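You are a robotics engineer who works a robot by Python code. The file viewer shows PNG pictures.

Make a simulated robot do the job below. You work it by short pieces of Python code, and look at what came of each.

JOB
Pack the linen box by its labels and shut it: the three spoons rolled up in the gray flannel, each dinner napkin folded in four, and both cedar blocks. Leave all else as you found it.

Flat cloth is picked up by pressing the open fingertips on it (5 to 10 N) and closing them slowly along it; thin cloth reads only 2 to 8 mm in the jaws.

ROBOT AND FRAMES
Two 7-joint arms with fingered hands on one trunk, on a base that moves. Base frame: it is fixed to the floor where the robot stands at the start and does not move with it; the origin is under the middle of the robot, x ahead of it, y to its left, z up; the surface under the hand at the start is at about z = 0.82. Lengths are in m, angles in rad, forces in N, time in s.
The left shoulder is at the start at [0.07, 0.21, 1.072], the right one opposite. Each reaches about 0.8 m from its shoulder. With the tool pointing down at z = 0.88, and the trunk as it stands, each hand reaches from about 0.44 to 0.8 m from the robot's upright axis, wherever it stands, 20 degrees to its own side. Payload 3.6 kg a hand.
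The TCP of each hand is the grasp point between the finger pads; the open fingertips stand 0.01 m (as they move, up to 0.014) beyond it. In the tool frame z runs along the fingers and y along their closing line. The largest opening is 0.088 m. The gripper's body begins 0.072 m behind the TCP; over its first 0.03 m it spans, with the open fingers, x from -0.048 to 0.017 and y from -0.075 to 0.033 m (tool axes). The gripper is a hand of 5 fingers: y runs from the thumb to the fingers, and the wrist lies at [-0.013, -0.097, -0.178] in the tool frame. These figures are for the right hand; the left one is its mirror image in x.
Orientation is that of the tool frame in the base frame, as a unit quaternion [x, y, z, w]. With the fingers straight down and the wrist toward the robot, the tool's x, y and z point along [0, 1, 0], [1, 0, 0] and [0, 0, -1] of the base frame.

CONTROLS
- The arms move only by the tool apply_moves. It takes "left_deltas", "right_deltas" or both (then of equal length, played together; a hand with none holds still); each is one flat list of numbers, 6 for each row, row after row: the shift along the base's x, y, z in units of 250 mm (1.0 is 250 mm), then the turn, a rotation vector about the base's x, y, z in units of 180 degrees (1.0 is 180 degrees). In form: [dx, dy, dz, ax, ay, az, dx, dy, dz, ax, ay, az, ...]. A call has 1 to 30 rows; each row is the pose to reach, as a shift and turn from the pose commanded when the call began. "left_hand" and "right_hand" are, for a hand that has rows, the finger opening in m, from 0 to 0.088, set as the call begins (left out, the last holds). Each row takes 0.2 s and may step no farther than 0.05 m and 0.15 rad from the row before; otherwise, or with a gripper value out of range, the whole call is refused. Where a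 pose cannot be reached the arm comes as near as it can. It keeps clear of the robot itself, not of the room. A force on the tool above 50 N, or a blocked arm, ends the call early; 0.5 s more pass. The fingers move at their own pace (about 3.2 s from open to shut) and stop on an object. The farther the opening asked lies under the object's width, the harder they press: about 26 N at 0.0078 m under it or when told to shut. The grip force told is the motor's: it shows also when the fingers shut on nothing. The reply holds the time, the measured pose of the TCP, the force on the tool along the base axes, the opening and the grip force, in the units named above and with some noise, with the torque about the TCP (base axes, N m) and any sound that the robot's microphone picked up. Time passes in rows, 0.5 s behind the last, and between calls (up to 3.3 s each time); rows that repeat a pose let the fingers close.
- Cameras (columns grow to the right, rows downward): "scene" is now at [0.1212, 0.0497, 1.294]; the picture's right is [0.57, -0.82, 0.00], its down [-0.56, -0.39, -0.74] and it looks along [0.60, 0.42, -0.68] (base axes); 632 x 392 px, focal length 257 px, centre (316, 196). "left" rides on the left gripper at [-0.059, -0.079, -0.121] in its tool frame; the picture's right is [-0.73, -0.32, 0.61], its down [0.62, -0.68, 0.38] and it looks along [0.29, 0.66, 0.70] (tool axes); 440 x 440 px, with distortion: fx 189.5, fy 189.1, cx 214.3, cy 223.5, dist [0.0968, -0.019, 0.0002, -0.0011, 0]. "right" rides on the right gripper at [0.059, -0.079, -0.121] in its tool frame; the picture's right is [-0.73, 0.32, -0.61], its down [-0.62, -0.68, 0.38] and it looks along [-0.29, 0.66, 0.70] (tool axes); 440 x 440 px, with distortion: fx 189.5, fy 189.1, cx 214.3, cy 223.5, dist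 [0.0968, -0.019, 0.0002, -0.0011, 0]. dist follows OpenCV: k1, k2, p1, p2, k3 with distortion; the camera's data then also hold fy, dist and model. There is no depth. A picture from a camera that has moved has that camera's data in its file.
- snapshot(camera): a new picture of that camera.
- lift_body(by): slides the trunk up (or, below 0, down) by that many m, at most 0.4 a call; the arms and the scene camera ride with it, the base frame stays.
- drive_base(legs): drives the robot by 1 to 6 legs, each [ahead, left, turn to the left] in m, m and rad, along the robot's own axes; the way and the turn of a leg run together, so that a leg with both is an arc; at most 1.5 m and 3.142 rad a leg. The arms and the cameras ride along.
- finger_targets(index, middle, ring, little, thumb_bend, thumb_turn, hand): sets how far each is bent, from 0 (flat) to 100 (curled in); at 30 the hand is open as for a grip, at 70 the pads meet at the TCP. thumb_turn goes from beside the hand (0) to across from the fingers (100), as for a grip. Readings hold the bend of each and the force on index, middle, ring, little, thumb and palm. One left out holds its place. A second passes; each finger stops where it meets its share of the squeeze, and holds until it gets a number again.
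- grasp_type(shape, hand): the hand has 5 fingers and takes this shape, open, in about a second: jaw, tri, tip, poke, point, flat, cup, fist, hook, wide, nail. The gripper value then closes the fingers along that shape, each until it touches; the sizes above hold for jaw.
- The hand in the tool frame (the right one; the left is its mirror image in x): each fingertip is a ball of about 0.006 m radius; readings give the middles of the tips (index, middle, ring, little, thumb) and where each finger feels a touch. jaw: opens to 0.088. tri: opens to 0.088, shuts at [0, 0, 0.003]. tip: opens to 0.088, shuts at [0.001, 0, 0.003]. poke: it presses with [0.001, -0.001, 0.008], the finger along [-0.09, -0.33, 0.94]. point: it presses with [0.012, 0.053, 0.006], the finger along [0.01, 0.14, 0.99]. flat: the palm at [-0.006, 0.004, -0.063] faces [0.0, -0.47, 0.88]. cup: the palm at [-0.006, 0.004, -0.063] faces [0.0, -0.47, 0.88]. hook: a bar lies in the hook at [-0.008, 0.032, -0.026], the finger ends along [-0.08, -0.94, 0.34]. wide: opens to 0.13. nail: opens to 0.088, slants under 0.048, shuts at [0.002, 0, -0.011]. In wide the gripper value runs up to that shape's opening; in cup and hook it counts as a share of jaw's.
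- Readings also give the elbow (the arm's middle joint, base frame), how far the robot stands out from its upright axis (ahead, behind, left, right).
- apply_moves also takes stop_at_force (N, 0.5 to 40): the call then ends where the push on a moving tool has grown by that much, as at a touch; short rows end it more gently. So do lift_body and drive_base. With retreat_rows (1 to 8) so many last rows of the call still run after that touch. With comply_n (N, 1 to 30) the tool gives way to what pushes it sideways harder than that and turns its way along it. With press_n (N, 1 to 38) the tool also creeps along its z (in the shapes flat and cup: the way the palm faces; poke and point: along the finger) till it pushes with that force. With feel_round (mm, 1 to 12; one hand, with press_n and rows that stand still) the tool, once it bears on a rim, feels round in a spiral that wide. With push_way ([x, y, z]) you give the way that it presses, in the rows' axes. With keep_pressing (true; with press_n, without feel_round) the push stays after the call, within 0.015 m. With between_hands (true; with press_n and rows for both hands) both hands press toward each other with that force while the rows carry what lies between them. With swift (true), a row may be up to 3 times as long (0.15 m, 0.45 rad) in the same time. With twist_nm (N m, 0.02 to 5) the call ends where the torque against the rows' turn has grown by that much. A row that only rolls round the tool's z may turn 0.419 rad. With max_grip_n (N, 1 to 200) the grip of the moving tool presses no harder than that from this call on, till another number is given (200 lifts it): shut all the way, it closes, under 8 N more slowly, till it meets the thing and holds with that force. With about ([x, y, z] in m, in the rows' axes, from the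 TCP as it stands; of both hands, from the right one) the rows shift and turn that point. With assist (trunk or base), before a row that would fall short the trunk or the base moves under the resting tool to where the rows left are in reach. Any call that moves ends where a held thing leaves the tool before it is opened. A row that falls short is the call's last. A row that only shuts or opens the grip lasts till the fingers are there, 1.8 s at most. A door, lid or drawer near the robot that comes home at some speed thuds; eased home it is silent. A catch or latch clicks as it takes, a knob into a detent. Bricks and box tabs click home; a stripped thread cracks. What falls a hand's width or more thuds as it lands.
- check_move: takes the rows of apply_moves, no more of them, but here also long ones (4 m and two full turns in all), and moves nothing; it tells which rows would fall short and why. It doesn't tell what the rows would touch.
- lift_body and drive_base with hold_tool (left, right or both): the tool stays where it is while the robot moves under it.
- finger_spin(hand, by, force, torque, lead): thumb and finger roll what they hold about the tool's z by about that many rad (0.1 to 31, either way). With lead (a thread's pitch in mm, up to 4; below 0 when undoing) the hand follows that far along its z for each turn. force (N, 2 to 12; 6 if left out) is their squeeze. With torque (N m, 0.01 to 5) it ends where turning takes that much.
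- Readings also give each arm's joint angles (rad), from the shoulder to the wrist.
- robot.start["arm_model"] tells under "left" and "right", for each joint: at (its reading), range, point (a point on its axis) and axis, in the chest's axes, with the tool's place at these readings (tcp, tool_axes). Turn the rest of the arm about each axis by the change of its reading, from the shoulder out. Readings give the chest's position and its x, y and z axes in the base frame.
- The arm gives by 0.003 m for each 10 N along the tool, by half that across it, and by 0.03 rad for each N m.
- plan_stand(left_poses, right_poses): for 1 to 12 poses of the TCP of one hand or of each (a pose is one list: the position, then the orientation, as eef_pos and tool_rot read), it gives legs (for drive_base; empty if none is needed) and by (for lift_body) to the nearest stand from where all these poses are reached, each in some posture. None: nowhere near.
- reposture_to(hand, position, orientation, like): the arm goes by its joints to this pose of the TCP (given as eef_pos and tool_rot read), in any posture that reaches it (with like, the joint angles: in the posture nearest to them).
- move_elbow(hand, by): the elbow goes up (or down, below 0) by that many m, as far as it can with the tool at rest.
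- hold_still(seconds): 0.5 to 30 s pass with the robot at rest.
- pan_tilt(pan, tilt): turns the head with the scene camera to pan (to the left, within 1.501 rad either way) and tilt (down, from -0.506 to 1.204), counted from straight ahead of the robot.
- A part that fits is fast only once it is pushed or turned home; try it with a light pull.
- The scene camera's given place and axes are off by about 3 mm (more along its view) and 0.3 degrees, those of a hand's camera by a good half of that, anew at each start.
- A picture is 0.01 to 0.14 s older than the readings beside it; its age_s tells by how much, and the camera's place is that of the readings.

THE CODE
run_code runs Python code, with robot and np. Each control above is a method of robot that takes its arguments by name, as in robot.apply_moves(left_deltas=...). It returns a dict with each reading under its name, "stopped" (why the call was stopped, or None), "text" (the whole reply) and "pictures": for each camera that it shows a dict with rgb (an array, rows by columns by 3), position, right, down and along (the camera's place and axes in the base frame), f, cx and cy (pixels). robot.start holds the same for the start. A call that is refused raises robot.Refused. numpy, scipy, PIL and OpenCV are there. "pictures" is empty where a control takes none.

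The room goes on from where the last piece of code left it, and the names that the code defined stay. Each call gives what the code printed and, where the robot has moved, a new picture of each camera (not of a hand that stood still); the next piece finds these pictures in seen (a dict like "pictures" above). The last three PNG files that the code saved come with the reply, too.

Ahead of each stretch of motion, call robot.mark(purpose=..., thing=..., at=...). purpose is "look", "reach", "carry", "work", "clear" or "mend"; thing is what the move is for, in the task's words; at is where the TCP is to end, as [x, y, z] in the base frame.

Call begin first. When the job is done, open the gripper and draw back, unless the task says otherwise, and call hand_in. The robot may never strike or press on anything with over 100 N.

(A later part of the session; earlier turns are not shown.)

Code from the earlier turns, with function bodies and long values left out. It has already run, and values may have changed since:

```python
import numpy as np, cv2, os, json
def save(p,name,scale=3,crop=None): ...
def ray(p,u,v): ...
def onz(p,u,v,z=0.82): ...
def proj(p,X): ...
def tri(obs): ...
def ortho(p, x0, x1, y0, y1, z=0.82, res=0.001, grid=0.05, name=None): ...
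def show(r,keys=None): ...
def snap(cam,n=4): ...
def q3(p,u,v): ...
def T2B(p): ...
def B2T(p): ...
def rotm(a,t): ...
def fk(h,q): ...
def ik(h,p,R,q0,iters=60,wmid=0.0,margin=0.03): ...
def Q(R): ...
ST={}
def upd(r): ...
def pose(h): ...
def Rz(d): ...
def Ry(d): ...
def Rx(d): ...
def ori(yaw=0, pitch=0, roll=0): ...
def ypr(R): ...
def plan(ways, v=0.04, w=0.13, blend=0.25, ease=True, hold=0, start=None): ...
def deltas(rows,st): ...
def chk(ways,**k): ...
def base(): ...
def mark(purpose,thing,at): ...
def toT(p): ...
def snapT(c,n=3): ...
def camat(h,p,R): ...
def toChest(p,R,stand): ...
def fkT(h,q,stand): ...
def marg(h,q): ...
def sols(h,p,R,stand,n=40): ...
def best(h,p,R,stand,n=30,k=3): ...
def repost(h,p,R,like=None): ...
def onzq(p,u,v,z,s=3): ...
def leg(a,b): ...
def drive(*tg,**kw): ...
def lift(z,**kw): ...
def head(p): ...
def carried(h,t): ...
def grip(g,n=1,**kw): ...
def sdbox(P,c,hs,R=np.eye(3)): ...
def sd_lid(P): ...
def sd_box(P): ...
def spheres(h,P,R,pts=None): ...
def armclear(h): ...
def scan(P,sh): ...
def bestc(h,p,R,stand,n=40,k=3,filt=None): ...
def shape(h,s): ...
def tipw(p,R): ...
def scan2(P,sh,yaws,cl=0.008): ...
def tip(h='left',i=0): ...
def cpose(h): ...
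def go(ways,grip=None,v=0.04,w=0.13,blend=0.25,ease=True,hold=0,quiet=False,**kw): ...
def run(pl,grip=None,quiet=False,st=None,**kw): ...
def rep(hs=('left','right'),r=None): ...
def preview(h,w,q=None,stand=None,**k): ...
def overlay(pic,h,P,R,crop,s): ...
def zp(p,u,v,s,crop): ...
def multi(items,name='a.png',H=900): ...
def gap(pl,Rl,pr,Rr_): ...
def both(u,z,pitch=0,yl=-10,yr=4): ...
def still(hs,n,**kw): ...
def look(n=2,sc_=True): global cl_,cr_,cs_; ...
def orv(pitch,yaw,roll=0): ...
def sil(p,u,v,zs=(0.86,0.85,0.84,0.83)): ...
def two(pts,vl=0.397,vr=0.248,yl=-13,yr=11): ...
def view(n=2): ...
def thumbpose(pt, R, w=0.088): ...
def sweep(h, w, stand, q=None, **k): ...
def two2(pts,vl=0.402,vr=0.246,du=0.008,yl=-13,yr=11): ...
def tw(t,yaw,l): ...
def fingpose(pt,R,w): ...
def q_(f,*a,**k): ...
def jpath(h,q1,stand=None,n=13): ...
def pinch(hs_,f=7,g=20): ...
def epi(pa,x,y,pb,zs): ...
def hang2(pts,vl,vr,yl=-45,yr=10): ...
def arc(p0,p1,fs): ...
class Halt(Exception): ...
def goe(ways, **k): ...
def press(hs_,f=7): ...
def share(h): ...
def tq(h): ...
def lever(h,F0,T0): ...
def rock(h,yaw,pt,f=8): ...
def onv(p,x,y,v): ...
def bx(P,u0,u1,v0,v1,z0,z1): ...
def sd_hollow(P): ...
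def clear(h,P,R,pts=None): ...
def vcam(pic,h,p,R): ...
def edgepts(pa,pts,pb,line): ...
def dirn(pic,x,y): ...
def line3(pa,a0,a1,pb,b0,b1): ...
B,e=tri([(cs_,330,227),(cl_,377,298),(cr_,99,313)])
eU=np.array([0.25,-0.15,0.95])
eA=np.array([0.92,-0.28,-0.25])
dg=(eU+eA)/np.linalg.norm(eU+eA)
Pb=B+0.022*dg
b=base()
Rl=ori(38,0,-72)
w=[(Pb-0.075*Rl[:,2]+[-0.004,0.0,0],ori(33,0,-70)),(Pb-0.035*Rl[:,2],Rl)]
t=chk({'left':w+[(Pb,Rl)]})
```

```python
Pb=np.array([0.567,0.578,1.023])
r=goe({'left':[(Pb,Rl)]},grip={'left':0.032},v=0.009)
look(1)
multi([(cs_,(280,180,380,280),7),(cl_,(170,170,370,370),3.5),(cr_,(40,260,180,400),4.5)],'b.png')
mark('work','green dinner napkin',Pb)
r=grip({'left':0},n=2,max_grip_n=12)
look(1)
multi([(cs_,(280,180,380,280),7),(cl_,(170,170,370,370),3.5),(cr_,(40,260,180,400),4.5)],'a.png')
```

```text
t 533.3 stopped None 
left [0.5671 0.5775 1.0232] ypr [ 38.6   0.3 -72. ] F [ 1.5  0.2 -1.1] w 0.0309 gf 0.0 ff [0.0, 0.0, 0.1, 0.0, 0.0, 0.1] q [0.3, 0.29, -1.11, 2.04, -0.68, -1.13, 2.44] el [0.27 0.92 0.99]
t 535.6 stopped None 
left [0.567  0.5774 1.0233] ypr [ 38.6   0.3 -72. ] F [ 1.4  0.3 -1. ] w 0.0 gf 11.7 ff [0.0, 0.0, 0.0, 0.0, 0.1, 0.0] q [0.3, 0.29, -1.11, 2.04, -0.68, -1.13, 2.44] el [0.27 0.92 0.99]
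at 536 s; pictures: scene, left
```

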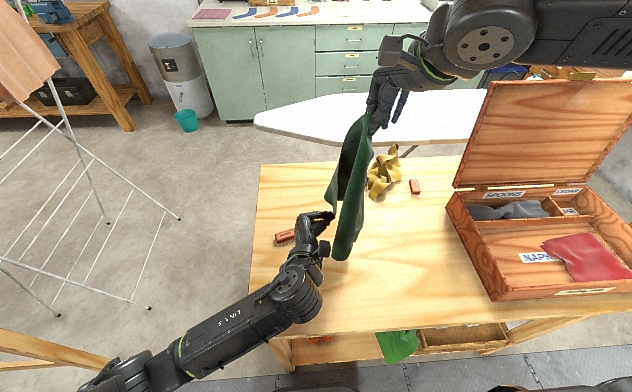

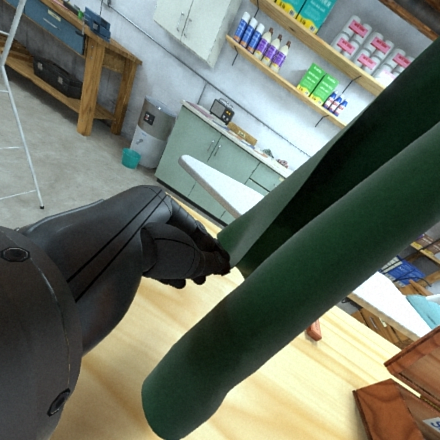

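View /workdir/runs/start0/a.png

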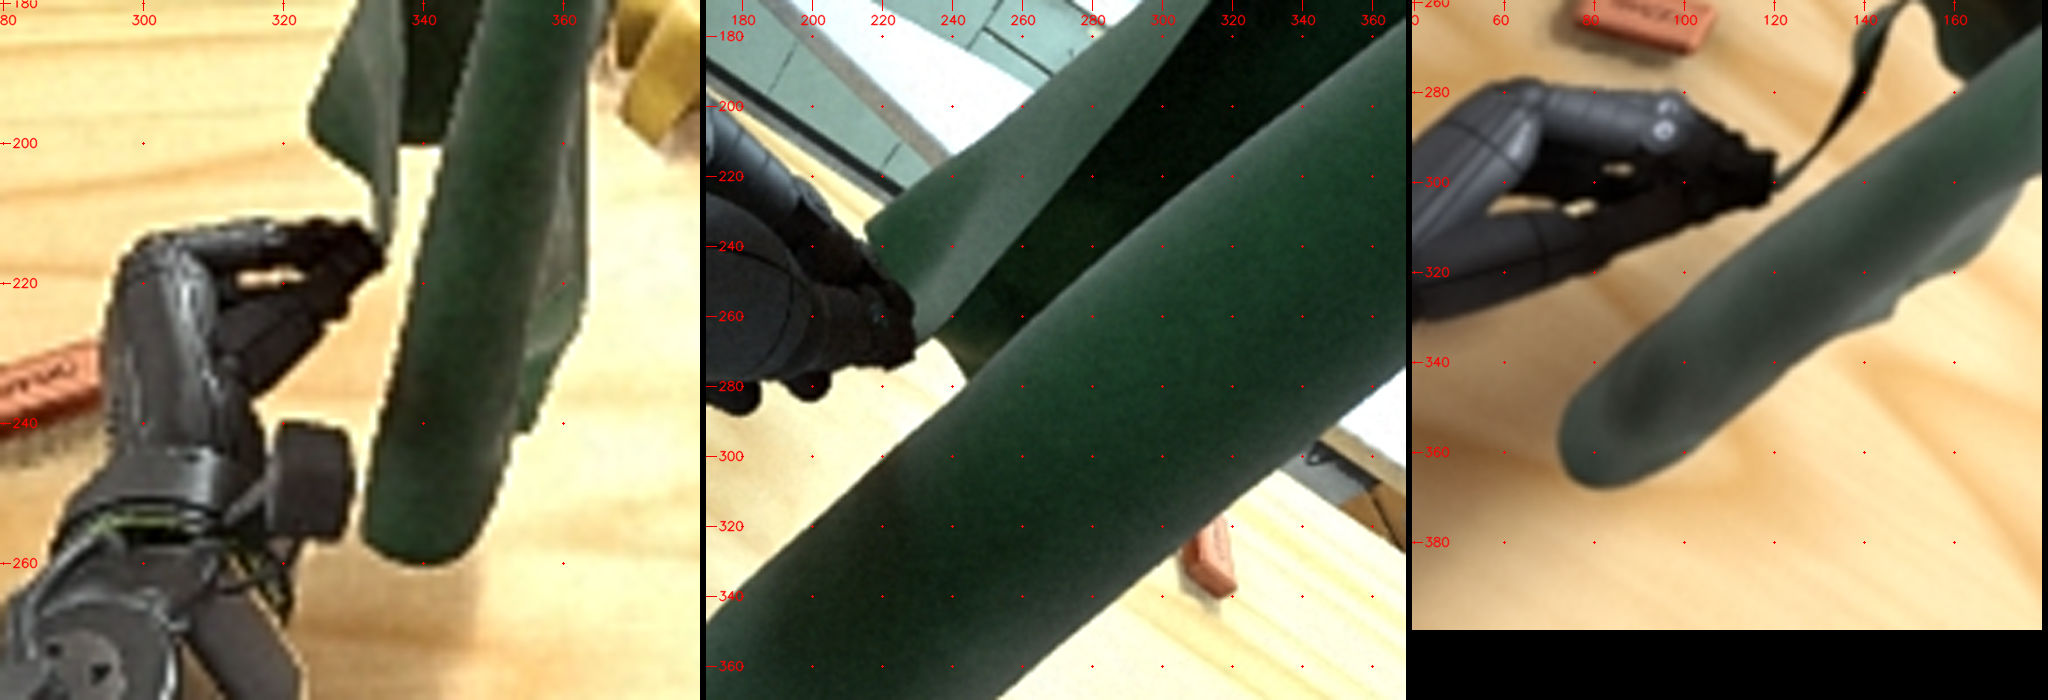

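View /workdir/runs/start0/b.png

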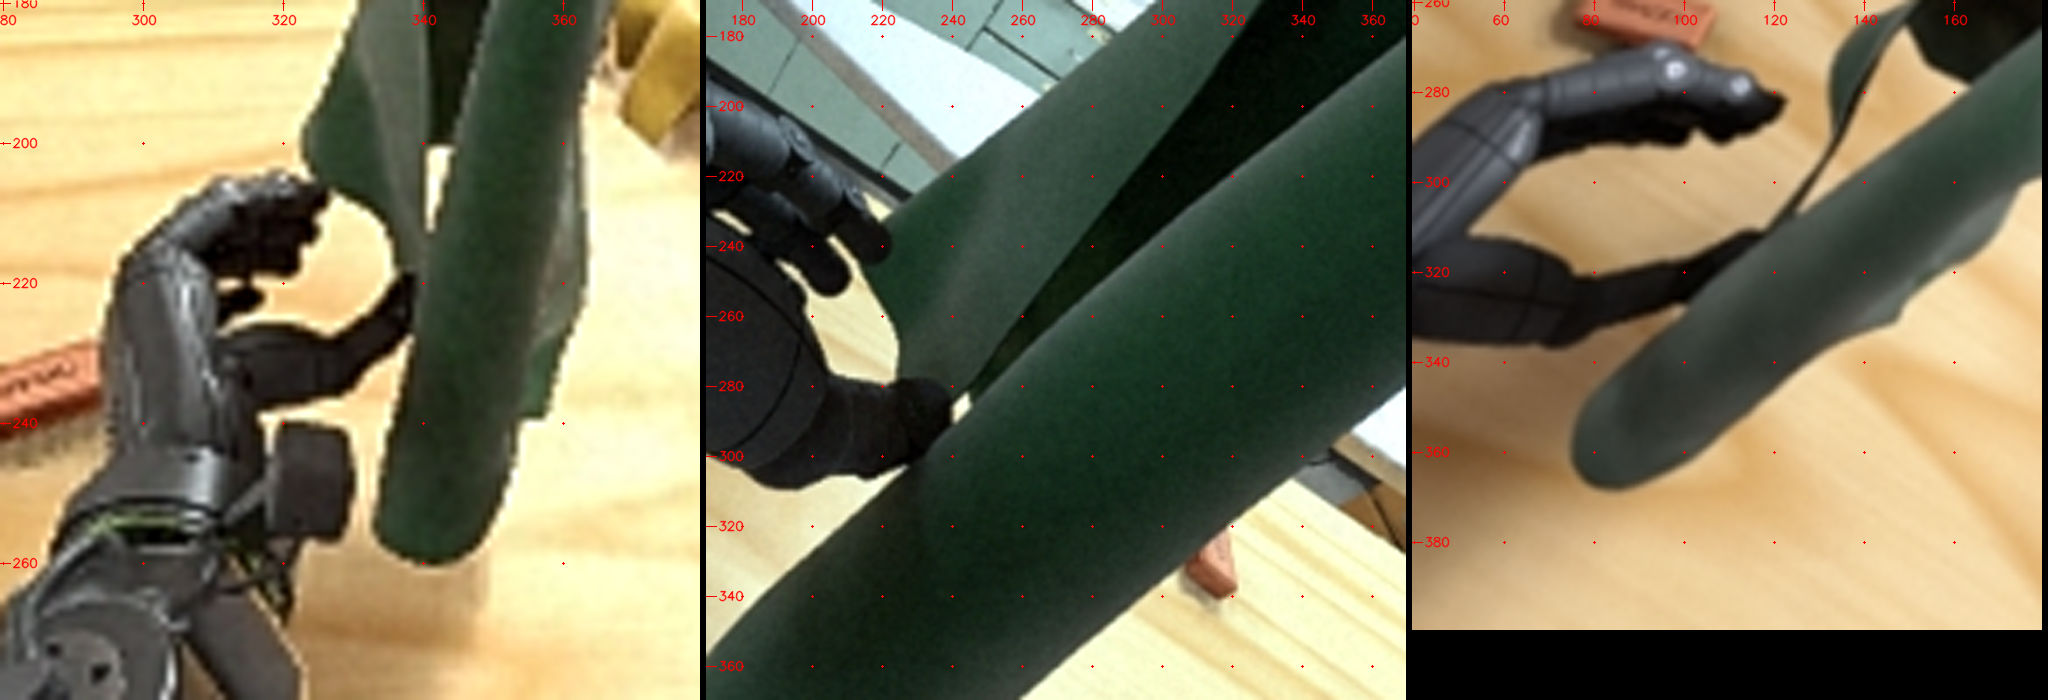

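```python
mark('mend','green dinner napkin',(0.548,0.583,1.026))
r=go({'left':[((0.545,0.583,1.026),Rl)]},grip={'left':0.045},v=0.006,hold=2)
look(1)
multi([(cs_,(280,180,380,280),6),(cl_,(170,170,370,370),3),(cr_,(40,260,180,400),4.3)],'a.png')
print(tip('left',4),tip('left',0))
```

```text
t 537.5 stopped None 
left [0.5451 0.5829 1.0256] ypr [ 37.8   0.2 -71.9] F [ 1.7  0.1 -1.1] w 0.0435 gf 0.1 ff [0.1, 0.0, 0.0, 0.1, 0.1, 0.0] q [0.27, 0.33, -1.14, 2.11, -0.71, -1.16, 2.44] el [0.26 0.93 0.99]
[0.5245 0.5633 1.0248] [0.5698 0.597  1.0294]
at 538 s; pictures: scene, left, a.png
```

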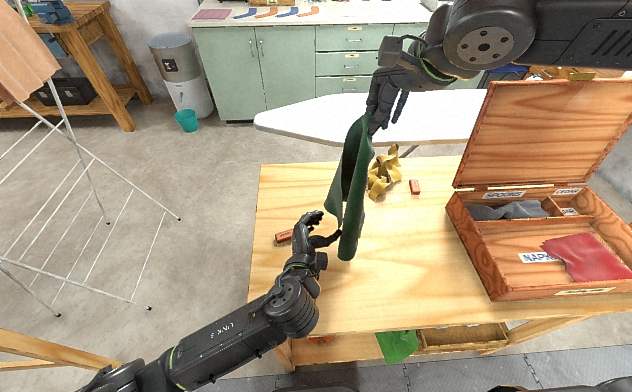

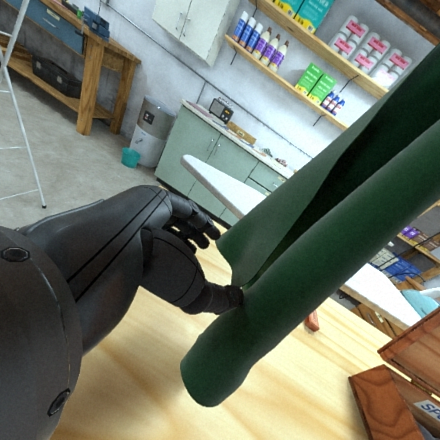

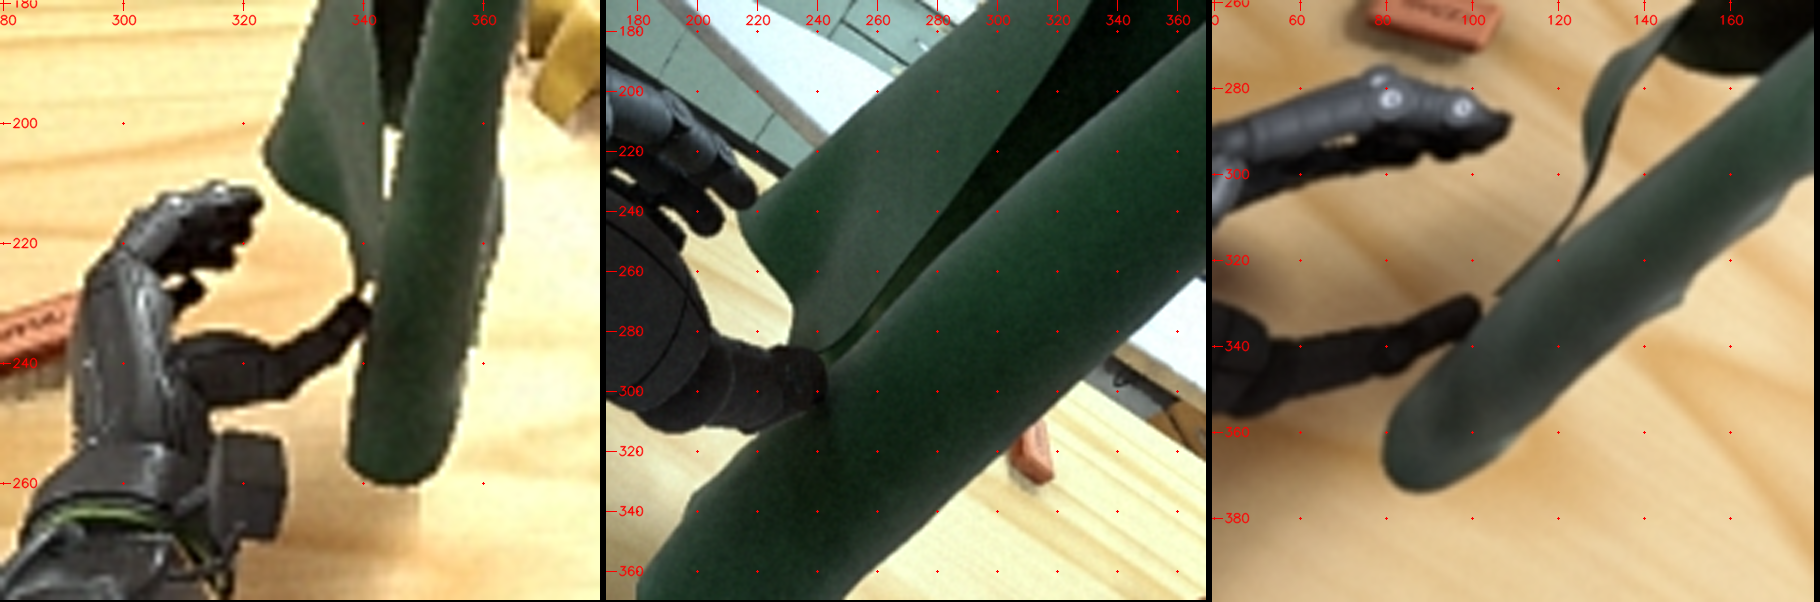

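```python
look(2)
multi([(cs_,(300,190,370,270),9),(cl_,(190,220,310,340),5.5),(cr_,(60,280,160,380),6.5)],'a.png')
```

```text
at 540 s; pictures: a.png
```

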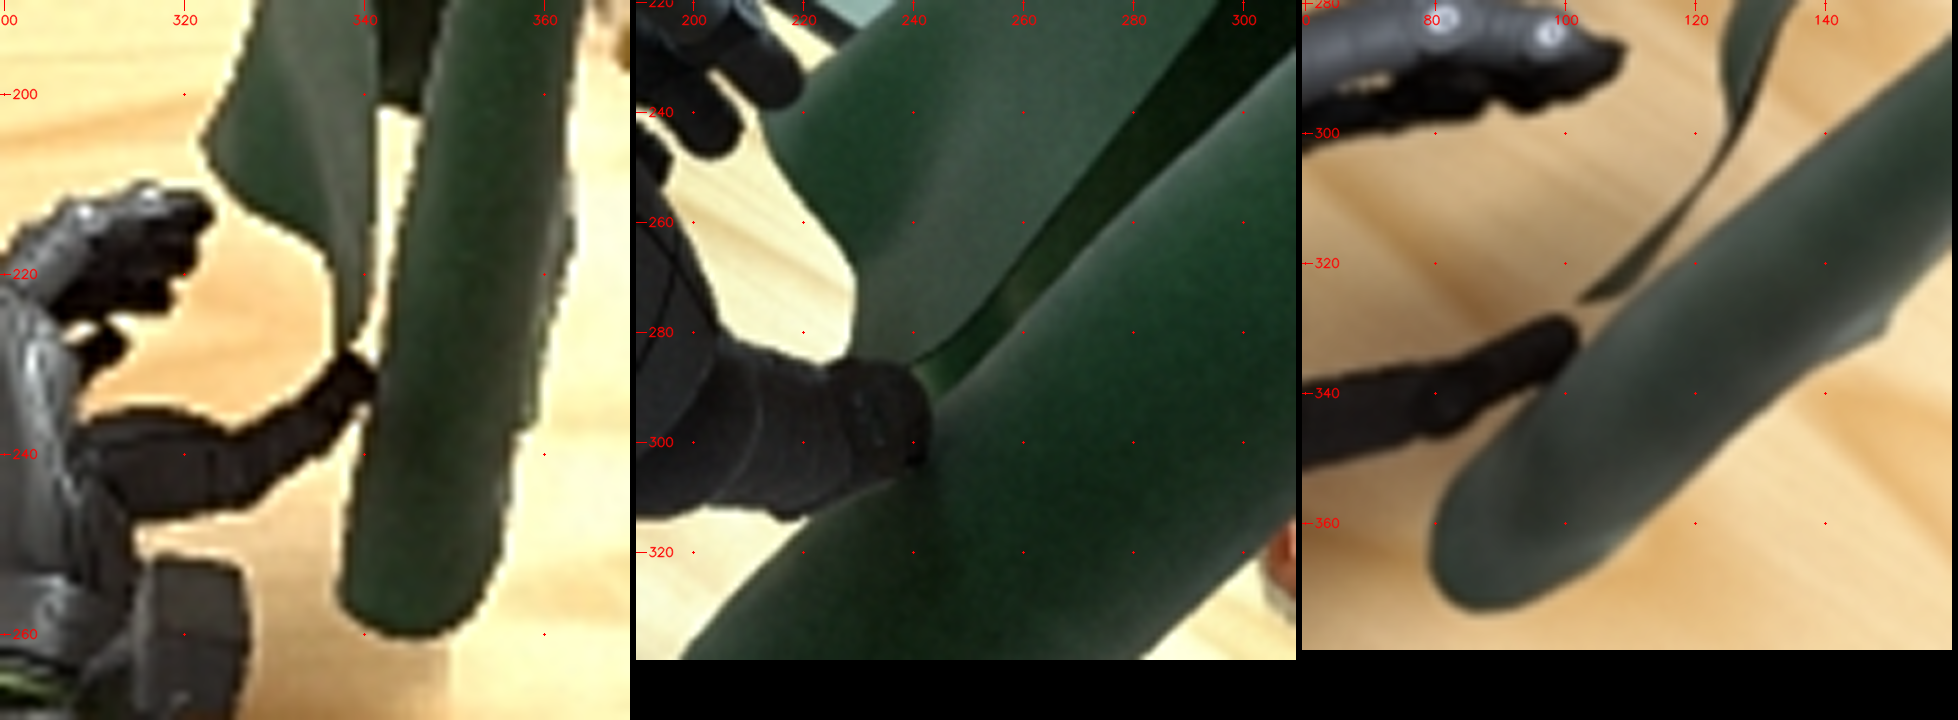

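```python
w=[((0.536,0.580,1.024),Rl),((0.536,0.560,1.020),Rl)]
t=chk({'left':w})
mark('mend','green dinner napkin',w[-1][0])
r=go({'left':w},v=0.006,hold=4)
look(1)
multi([(cs_,(300,190,380,275),8),(cl_,(190,200,330,340),4.6),(cr_,(60,280,170,390),6)],'a.png')
print(tip('left',4),tip('left',0))
```

```text
every row is in reach
left fingertips at the last pose, as now bent (base frame): [[0.492, 0.634, 1.024], [0.489, 0.637, 1.011], [0.485, 0.643, 0.998], [0.476, 0.653, 0.989], [0.45, 0.595, 1.019]]
t 542.2 stopped None 
left [0.536  0.5604 1.02  ] ypr [ 38.6   0.3 -71.8] F [ 1.6  0.9 -1. ] w 0.0435 gf 0.0 ff [0.0, 0.0, 0.0, 0.1, 0.0, 0.0] q [0.21, 0.23, -1.13, 2.06, -0.78, -1.14, 2.41] el [0.25 0.9  0.98]
[0.5156 0.5406 1.0192] [0.5605 0.5747 1.0238]
at 542 s; pictures: scene, left, a.png
```

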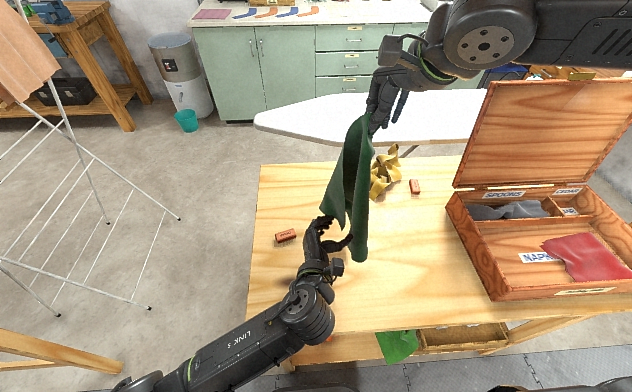

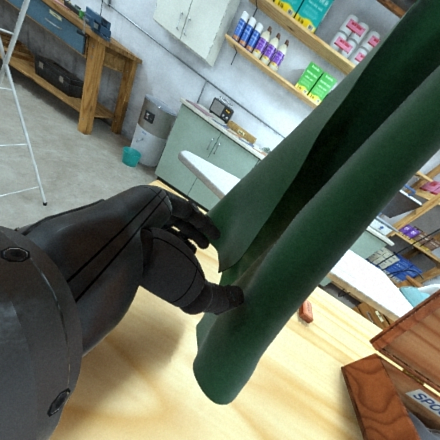

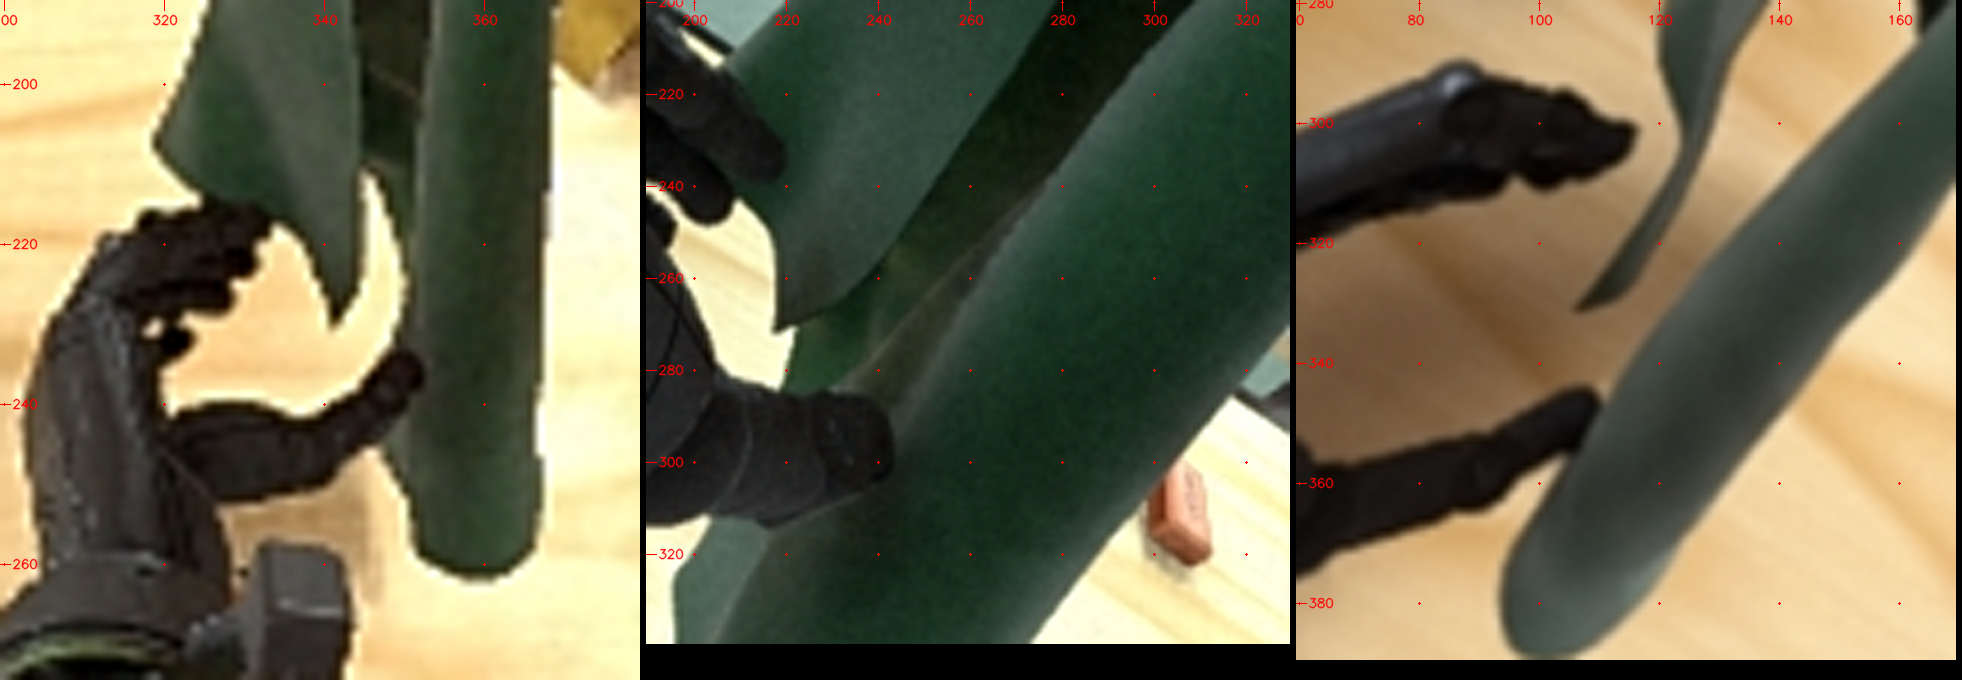

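```python
look(1)
B,e=tri([(cs_,341,230),(cl_,218,271),(cr_,106,331)]);print(B,e)
Pb=B+np.array([0.022,-0.007,0.012]);print(Pb)
r=go({'left':[(Pb,Rl)]},v=0.006,hold=2)
look(1)
multi([(cs_,(300,190,380,275),8),(cl_,(170,200,310,340),4.6),(cr_,(60,270,170,380),6)],'a.png')
print(tip('left',4),tip('left',0),proj(cs_,Pb[None]),proj(cl_,Pb[None]),proj(cr_,Pb[None]))
```

```text
[0.5332 0.5577 1.0125] [0.0027413571014863404, 0.0014882066286792503, 0.0013208073259294273]
[0.5552 0.5507 1.0245]
t 544.0 stopped None 
left [0.5558 0.5508 1.0246] ypr [ 37.9   0.2 -72.3] F [ 0.9  0.6 -0.8] w 0.0435 gf 0.0 ff [0.0, 0.0, 0.1, 0.0, 0.0, 0.0] q [0.25, 0.19, -1.1, 2.01, -0.74, -1.11, 2.4] el [0.26 0.89 0.98]
[0.5353 0.5312 1.0238] [0.5805 0.5649 1.0284] [[344.1142 219.3086]] [[220.3512 260.1086]] [[122.3439 316.2617]]
at 544 s; pictures: scene, left, a.png
```

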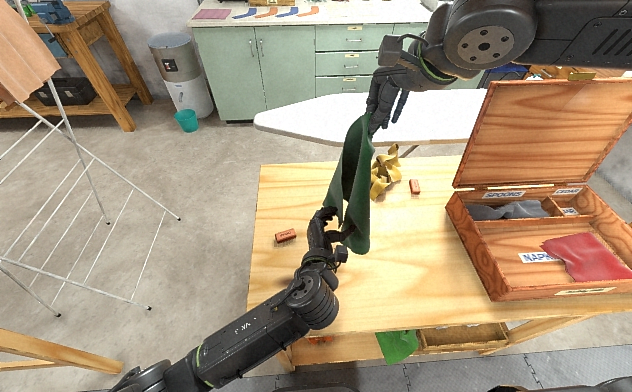

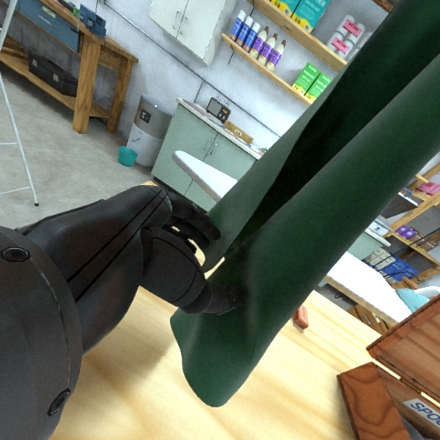

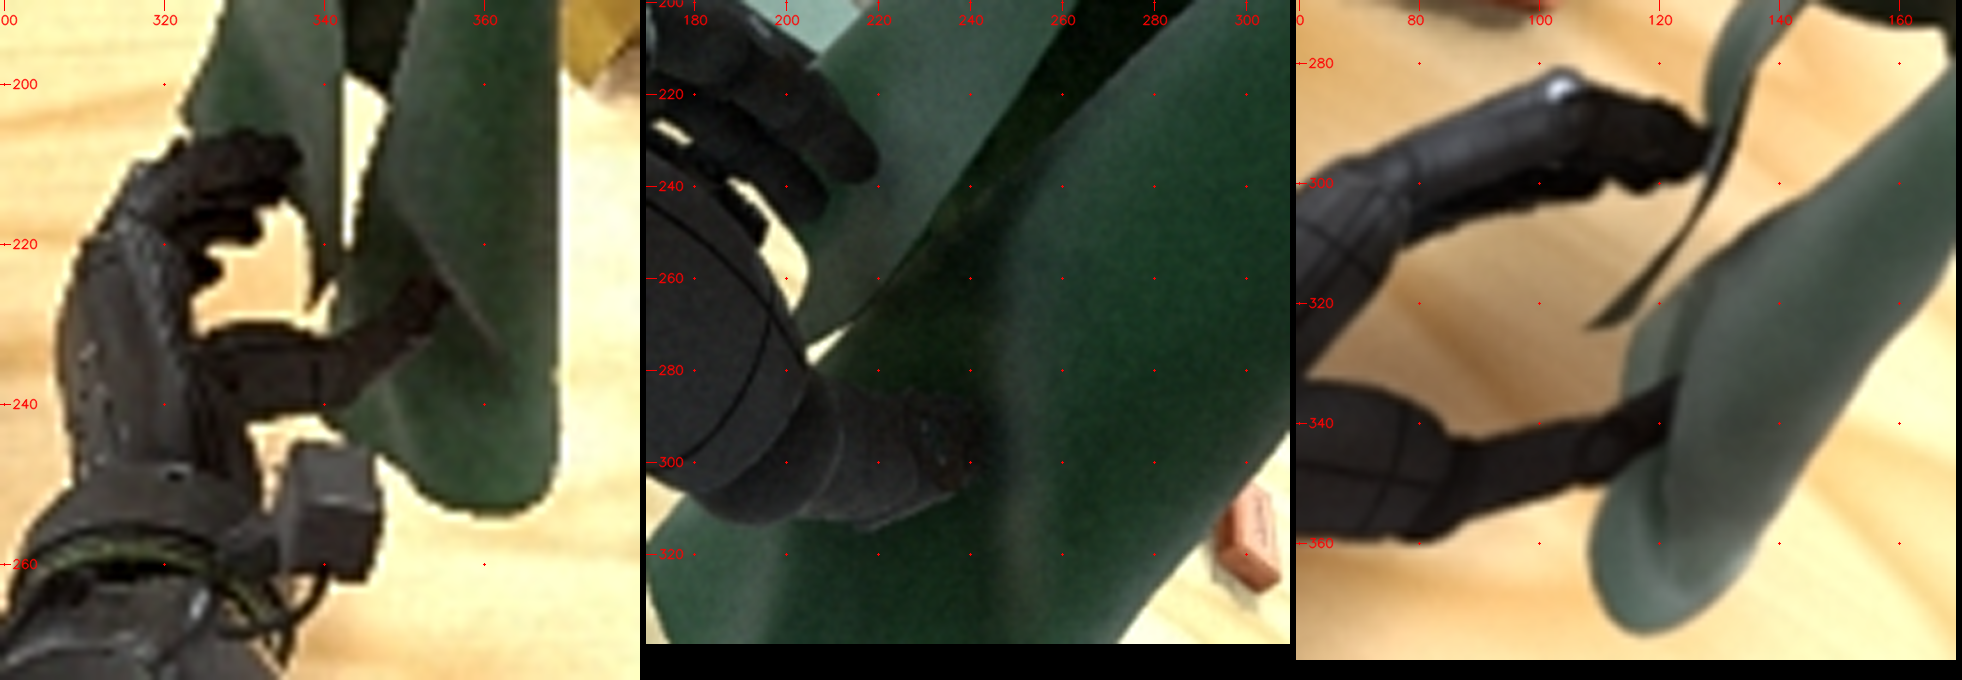

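```python
look(1)
B,e=tri([(cs_,338.5,227),(cr_,108,324)]);print(B,e)
Pb=np.array([0.559,0.560,1.024])
mark('work','green dinner napkin',Pb)
r=go({'left':[(Pb,Rl)]},grip={'left':0},v=0.002,hold=2,max_grip_n=12)
if ST['left_grip_width']>0.004: r=grip({'left':0},n=1,max_grip_n=12)
look(1)
multi([(cs_,(300,190,380,275),8),(cl_,(170,200,310,340),4.6),(cr_,(60,270,170,380),6)],'a.png')
```

```text
[0.5403 0.5625 1.0167] [0.0020523618146098947, 0.0020523618146100543]
t 546.5 stopped None 
left [0.5589 0.56   1.0237] ypr [ 38.8   0.5 -72.1] F [ 1.1 -0.  -0.5] w 0.0 gf 11.8 ff [0.0, 0.1, 0.1, 0.0, 0.1, 0.1] q [0.24, 0.21, -1.08, 2.02, -0.74, -1.11, 2.4] el [0.26 0.89 0.98]
at 547 s; pictures: scene, left, a.png
```

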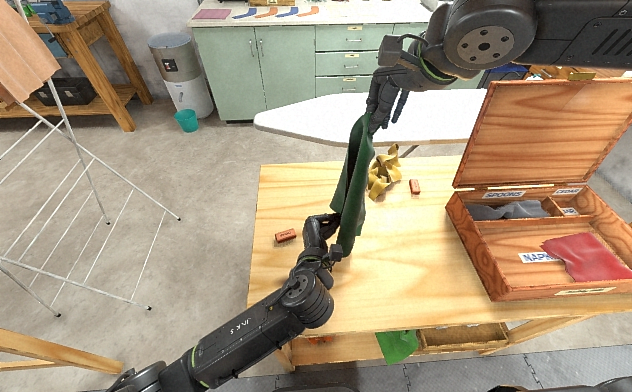

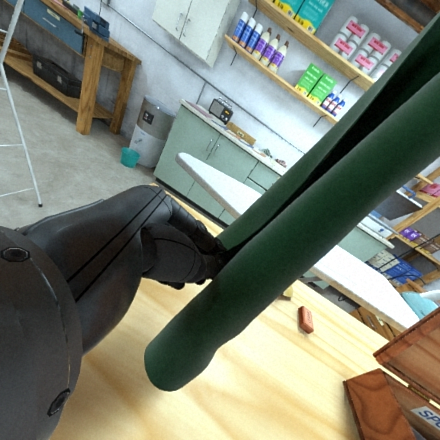

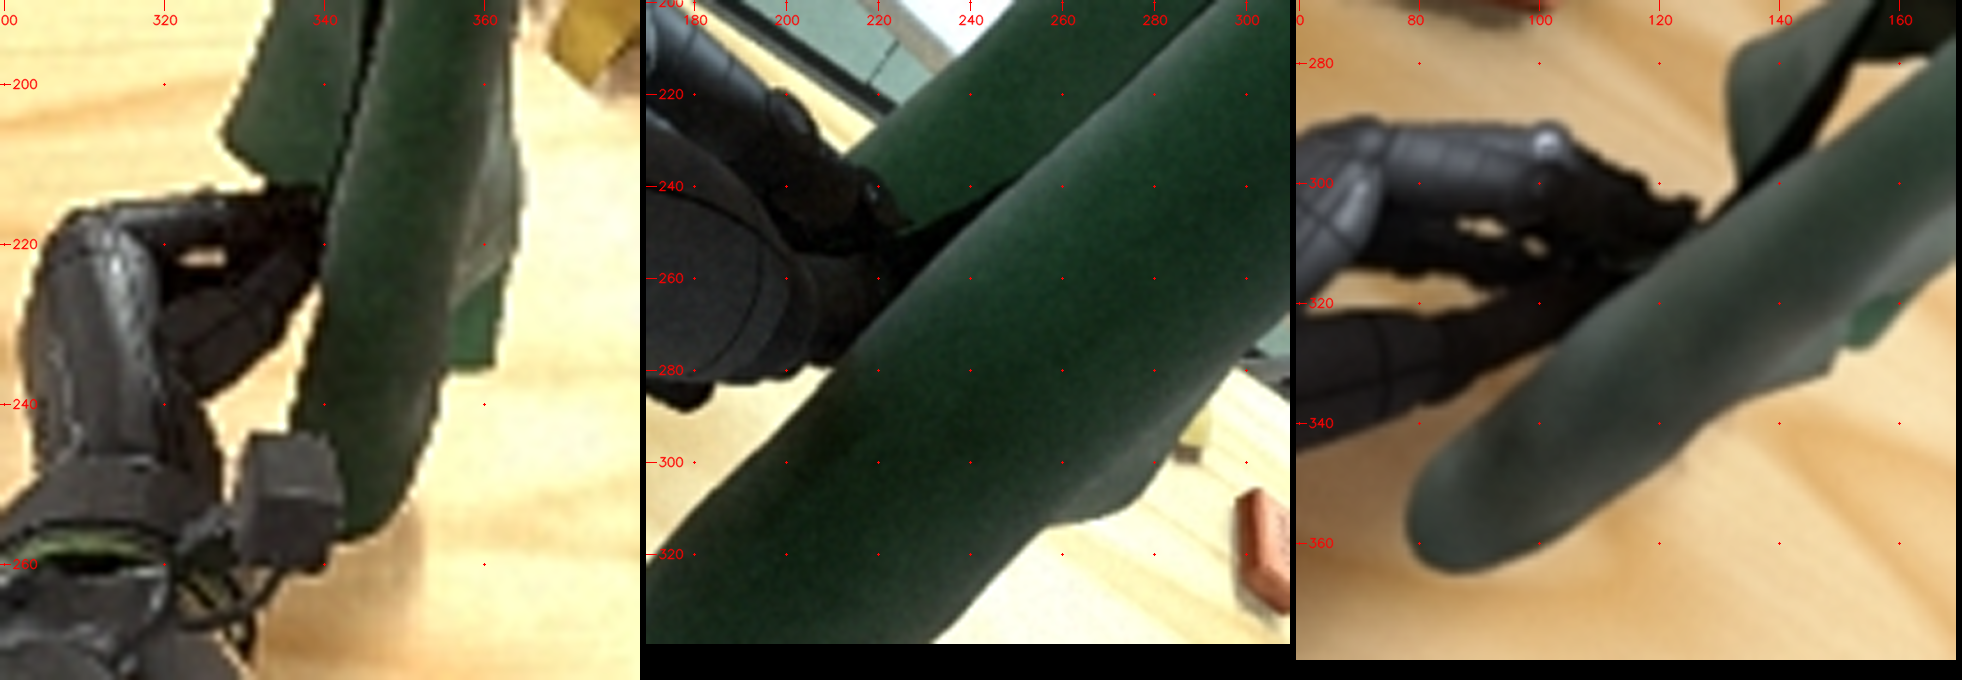

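```python
wl=[((0.565,0.63,1.04),ori(25,0,-60)),((0.575,0.71,1.09),ori(10,0,-35)),((0.58,0.765,1.165),ori(0,0,-8))]
wr=[((0.58,0.52,1.235),ori(5,0,10)),((0.58,0.52,1.205),ori(3,0,5)),((0.58,0.52,1.165),ori(0,0,-2))]
t=chk({'left':wl,'right':wr});qL=preview('left',wl);qR=preview('right',wr)
pl=plan({'left':wl,'right':wr})
print([round(float(np.linalg.norm(a[0]-b[0])),3) for a,b in zip(pl['left'],pl['right'])])
print([round(float(gap(a[0],a[1],b[0],b[1])),3) for a,b in zip(pl['left'],pl['right'])])
for stand in [(0.0,0.67,0,1.285),(-0.03,0.67,0,1.285)]:
  for ro in (0,-10):
    pts=[(0.48,1.165,0),(0.42,1.125,0),(0.46,1.083,0),(0.61,0.953,0),(0.52,0.93,-5),(0.45,0.84,-10)]
    print(stand,ro,sweep('left',[((u,0.808,z),orv(p,0,-5)) for u,z,p in pts],stand,q=qL),sweep('right',[((u,0.538,z),orv(p,0,ro)) for u,z,p in pts],stand,q=qR))
```

```text
every row is in reach
left fingertips at the last pose, as now bent (base frame): [[0.494, 0.821, 1.162], [0.49, 0.834, 1.16], [0.485, 0.848, 1.162], [0.485, 0.863, 1.171], [0.483, 0.826, 1.161]]
right fingertips at the last pose, as now bent (base frame): [[0.52, 0.588, 1.161], [0.518, 0.575, 1.161], [0.518, 0.56, 1.166], [0.521, 0.548, 1.176], [0.512, 0.582, 1.162]]
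[(0.398, 12), (0.427, 12), (0.455, 12), (0.48, 12), (0.503, 12), (0.526, 12), (0.549, 12), (0.566, 13), (0.579, 13), (0.592, 13), (0.605, 13), (0.611, 13)] [ 1.67  0.88 -1.47  2.18  1.13 -1.38  1.37]
[(0.355, 11), (0.354, 11), (0.353, 11), (0.353, 11)] [ 2.33  0.66 -2.21  2.17  1.31 -1.09  1.54]
[0.228, 0.224, 0.222, 0.219, 0.216, 0.217, 0.219, 0.221, 0.223, 0.229, 0.239, 0.245]
[0.159, 0.158, 0.161, 0.162, 0.163, 0.149, 0.137, 0.121, 0.105, 0.092, 0.085, 0.084]
(0.0, 0.67, 0, 1.285) 0 (np.float64(0.0), np.float64(0.03), np.float64(0.566), array([ 0.98,  0.8 , -1.87,  1.95, -0.09, -1.07,  1.87])) (np.float64(0.0001), np.float64(0.16), np.float64(0.281), array([ 1.38,  0.53, -2.39,  1.94,  0.05, -1.19,  2.23]))
(0.0, 0.67, 0, 1.285) -10 (np.float64(0.0), np.float64(0.03), np.float64(0.566), array([ 0.98,  0.8 , -1.87,  1.95, -0.09, -1.07,  1.87])) (np.float64(0.0001), np.float64(0.07), np.float64(0.316), array([ 1.45,  0.34, -2.5 ,  1.91,  0.25, -1.32,  2.25]))
(-0.03, 0.67, 0, 1.285) 0 (np.float64(0.0001), np.float64(0.03), np.float64(0.566), array([ 0.93,  0.78, -1.75,  1.85, -0.03, -1.  ,  1.77])) (np.float64(0.0001), np.float64(0.21), np.float64(0.288), array([ 1.38,  0.52, -2.36,  1.85,  0.09, -1.1 ,  2.19]))
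(-0.03, 0.67, 0, 1.285) -10 (np.float64(0.0001), np.float64(0.03), np.float64(0.566), array([ 0.93,  0.78, -1.75,  1.85, -0.03, -1.  ,  1.77])) (np.float64(0.0001), np.float64(0.09), np.float64(0.321), array([ 1.46,  0.34, -2.48,  1.82,  0.28, -1.23,  2.2 ]))
at 549 s; pictures: scene
```

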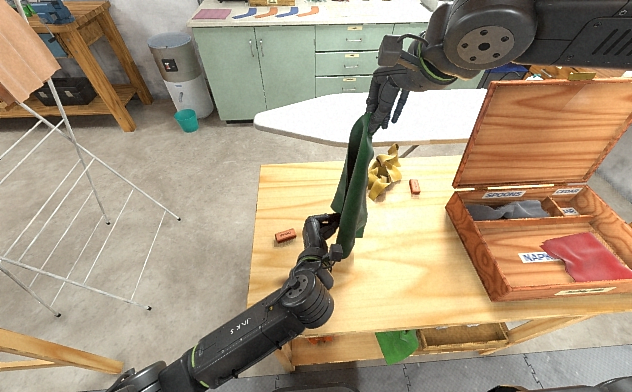

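```python
wl=[((0.565,0.63,1.04),ori(25,0,-60)),((0.575,0.715,1.09),ori(8,0,-35)),((0.58,0.775,1.165),ori(-10,0,-10))]
wr=[((0.58,0.52,1.235),ori(5,0,10)),((0.58,0.523,1.205),ori(7,0,6)),((0.58,0.527,1.165),ori(10,0,2))]
mark('work','green dinner napkin',wl[-1][0])
r=go({'left':wl,'right':wr},v=0.025,w=0.09)
look(1)
multi([(cs_,(200,80,440,300),4.2),(cl_,(160,100,440,400),3)],'a.png')
```

```text
t 553.3 stopped None 
left [0.5803 0.776  1.1647] ypr [-10.6  -0.2 -10.1] F [ 0.1 -0.3 -0.1] w 0.0 gf 12.0 ff [0.0, 0.0, 0.1, 0.0, 0.1, 0.1] q [1.52, 0.98, -1.31, 2.2, 1.19, -1.3, 1.12] el [0.36 1.09 1.28]
right [0.5803 0.5284 1.1654] ypr [9.8 0.1 1.8] F [0.4 0.3 0.4] w 0.0 gf 12.2 ff [0.0, 0.0, 0.1, 0.0, 0.0, 0.1] q [2.31, 0.76, -2.2, 2.21, 1.29, -0.96, 1.39] el [0.36 0.24 1.43]
at 554 s; pictures: scene, right, left, a.png
```

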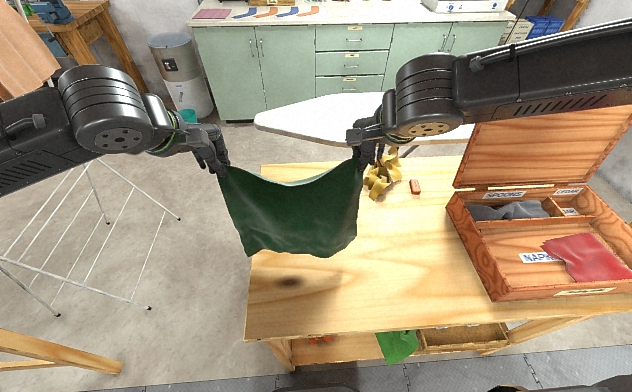

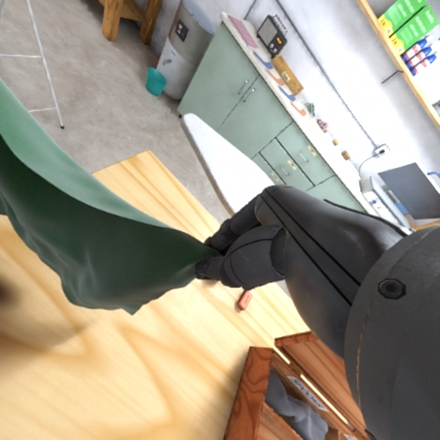

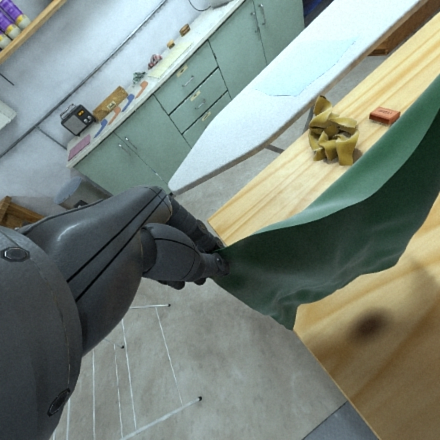

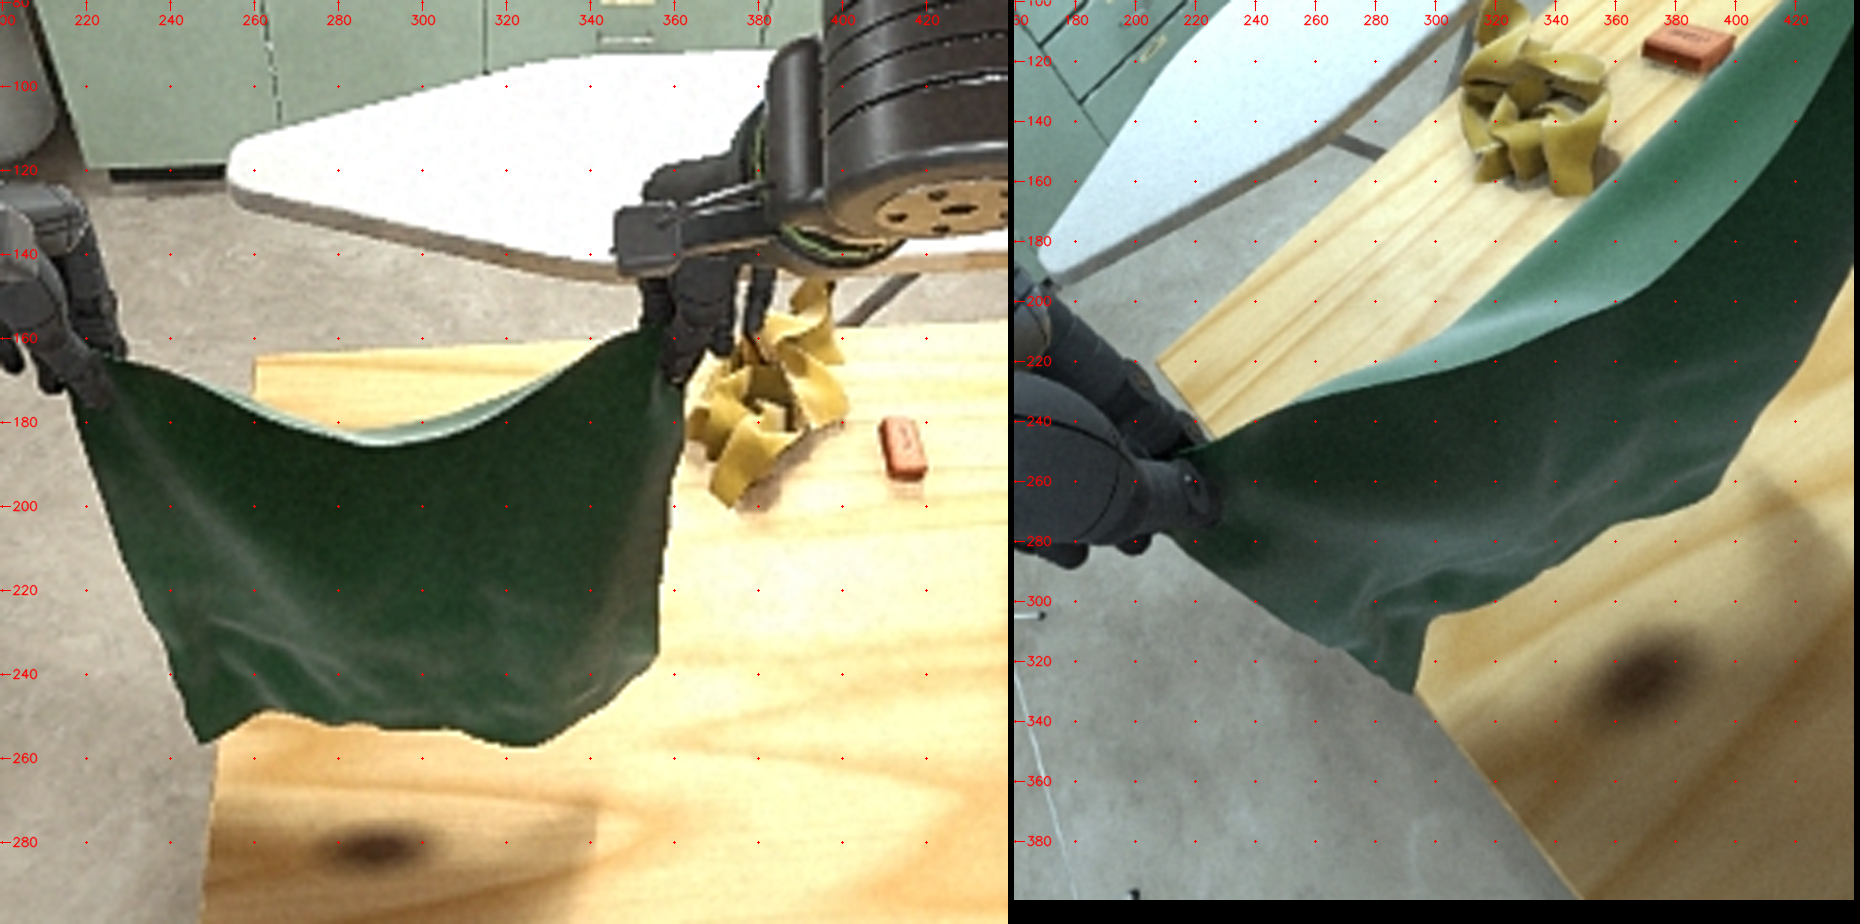

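```python
look(2)
multi([(cs_,(200,140,380,280),5),(cr_,(0,150,220,330),4)],'a.png')
print(tri([(cs_,247,256),(cl_,292,331)]),tri([(cs_,356,236),(cr_,132,314)]))
top=edgepts(cl_,[(230,246),(260,232),(300,213),(330,189),(360,163),(390,134),(420,98)],cs_,[(225,165),(243,170),(262,177),(276,181),(290,181.5),(305,180),(320,174),(335,165),(352,157)])
```

```text
(array([0.5595, 0.7925, 0.8796]), [0.0009691977006331558, 0.0009691977006330317]) (array([0.5744, 0.5071, 0.9191]), [0.002301624682748247, 0.0023016246827481683])
   (230, 246) [0.573 0.762 1.181] 0.0
   (260, 232) [0.574 0.738 1.167] 0.0
   (300, 213) [0.587 0.694 1.127] 0.0
   (330, 189) [0.592 0.655 1.117] 0.0
   (360, 163) [0.587 0.627 1.126] 0.0
   (390, 134) [0.582 0.607 1.142] 0.0
   (420, 98) [0.58  0.588 1.158] 0.0
at 554 s; pictures: a.png
```

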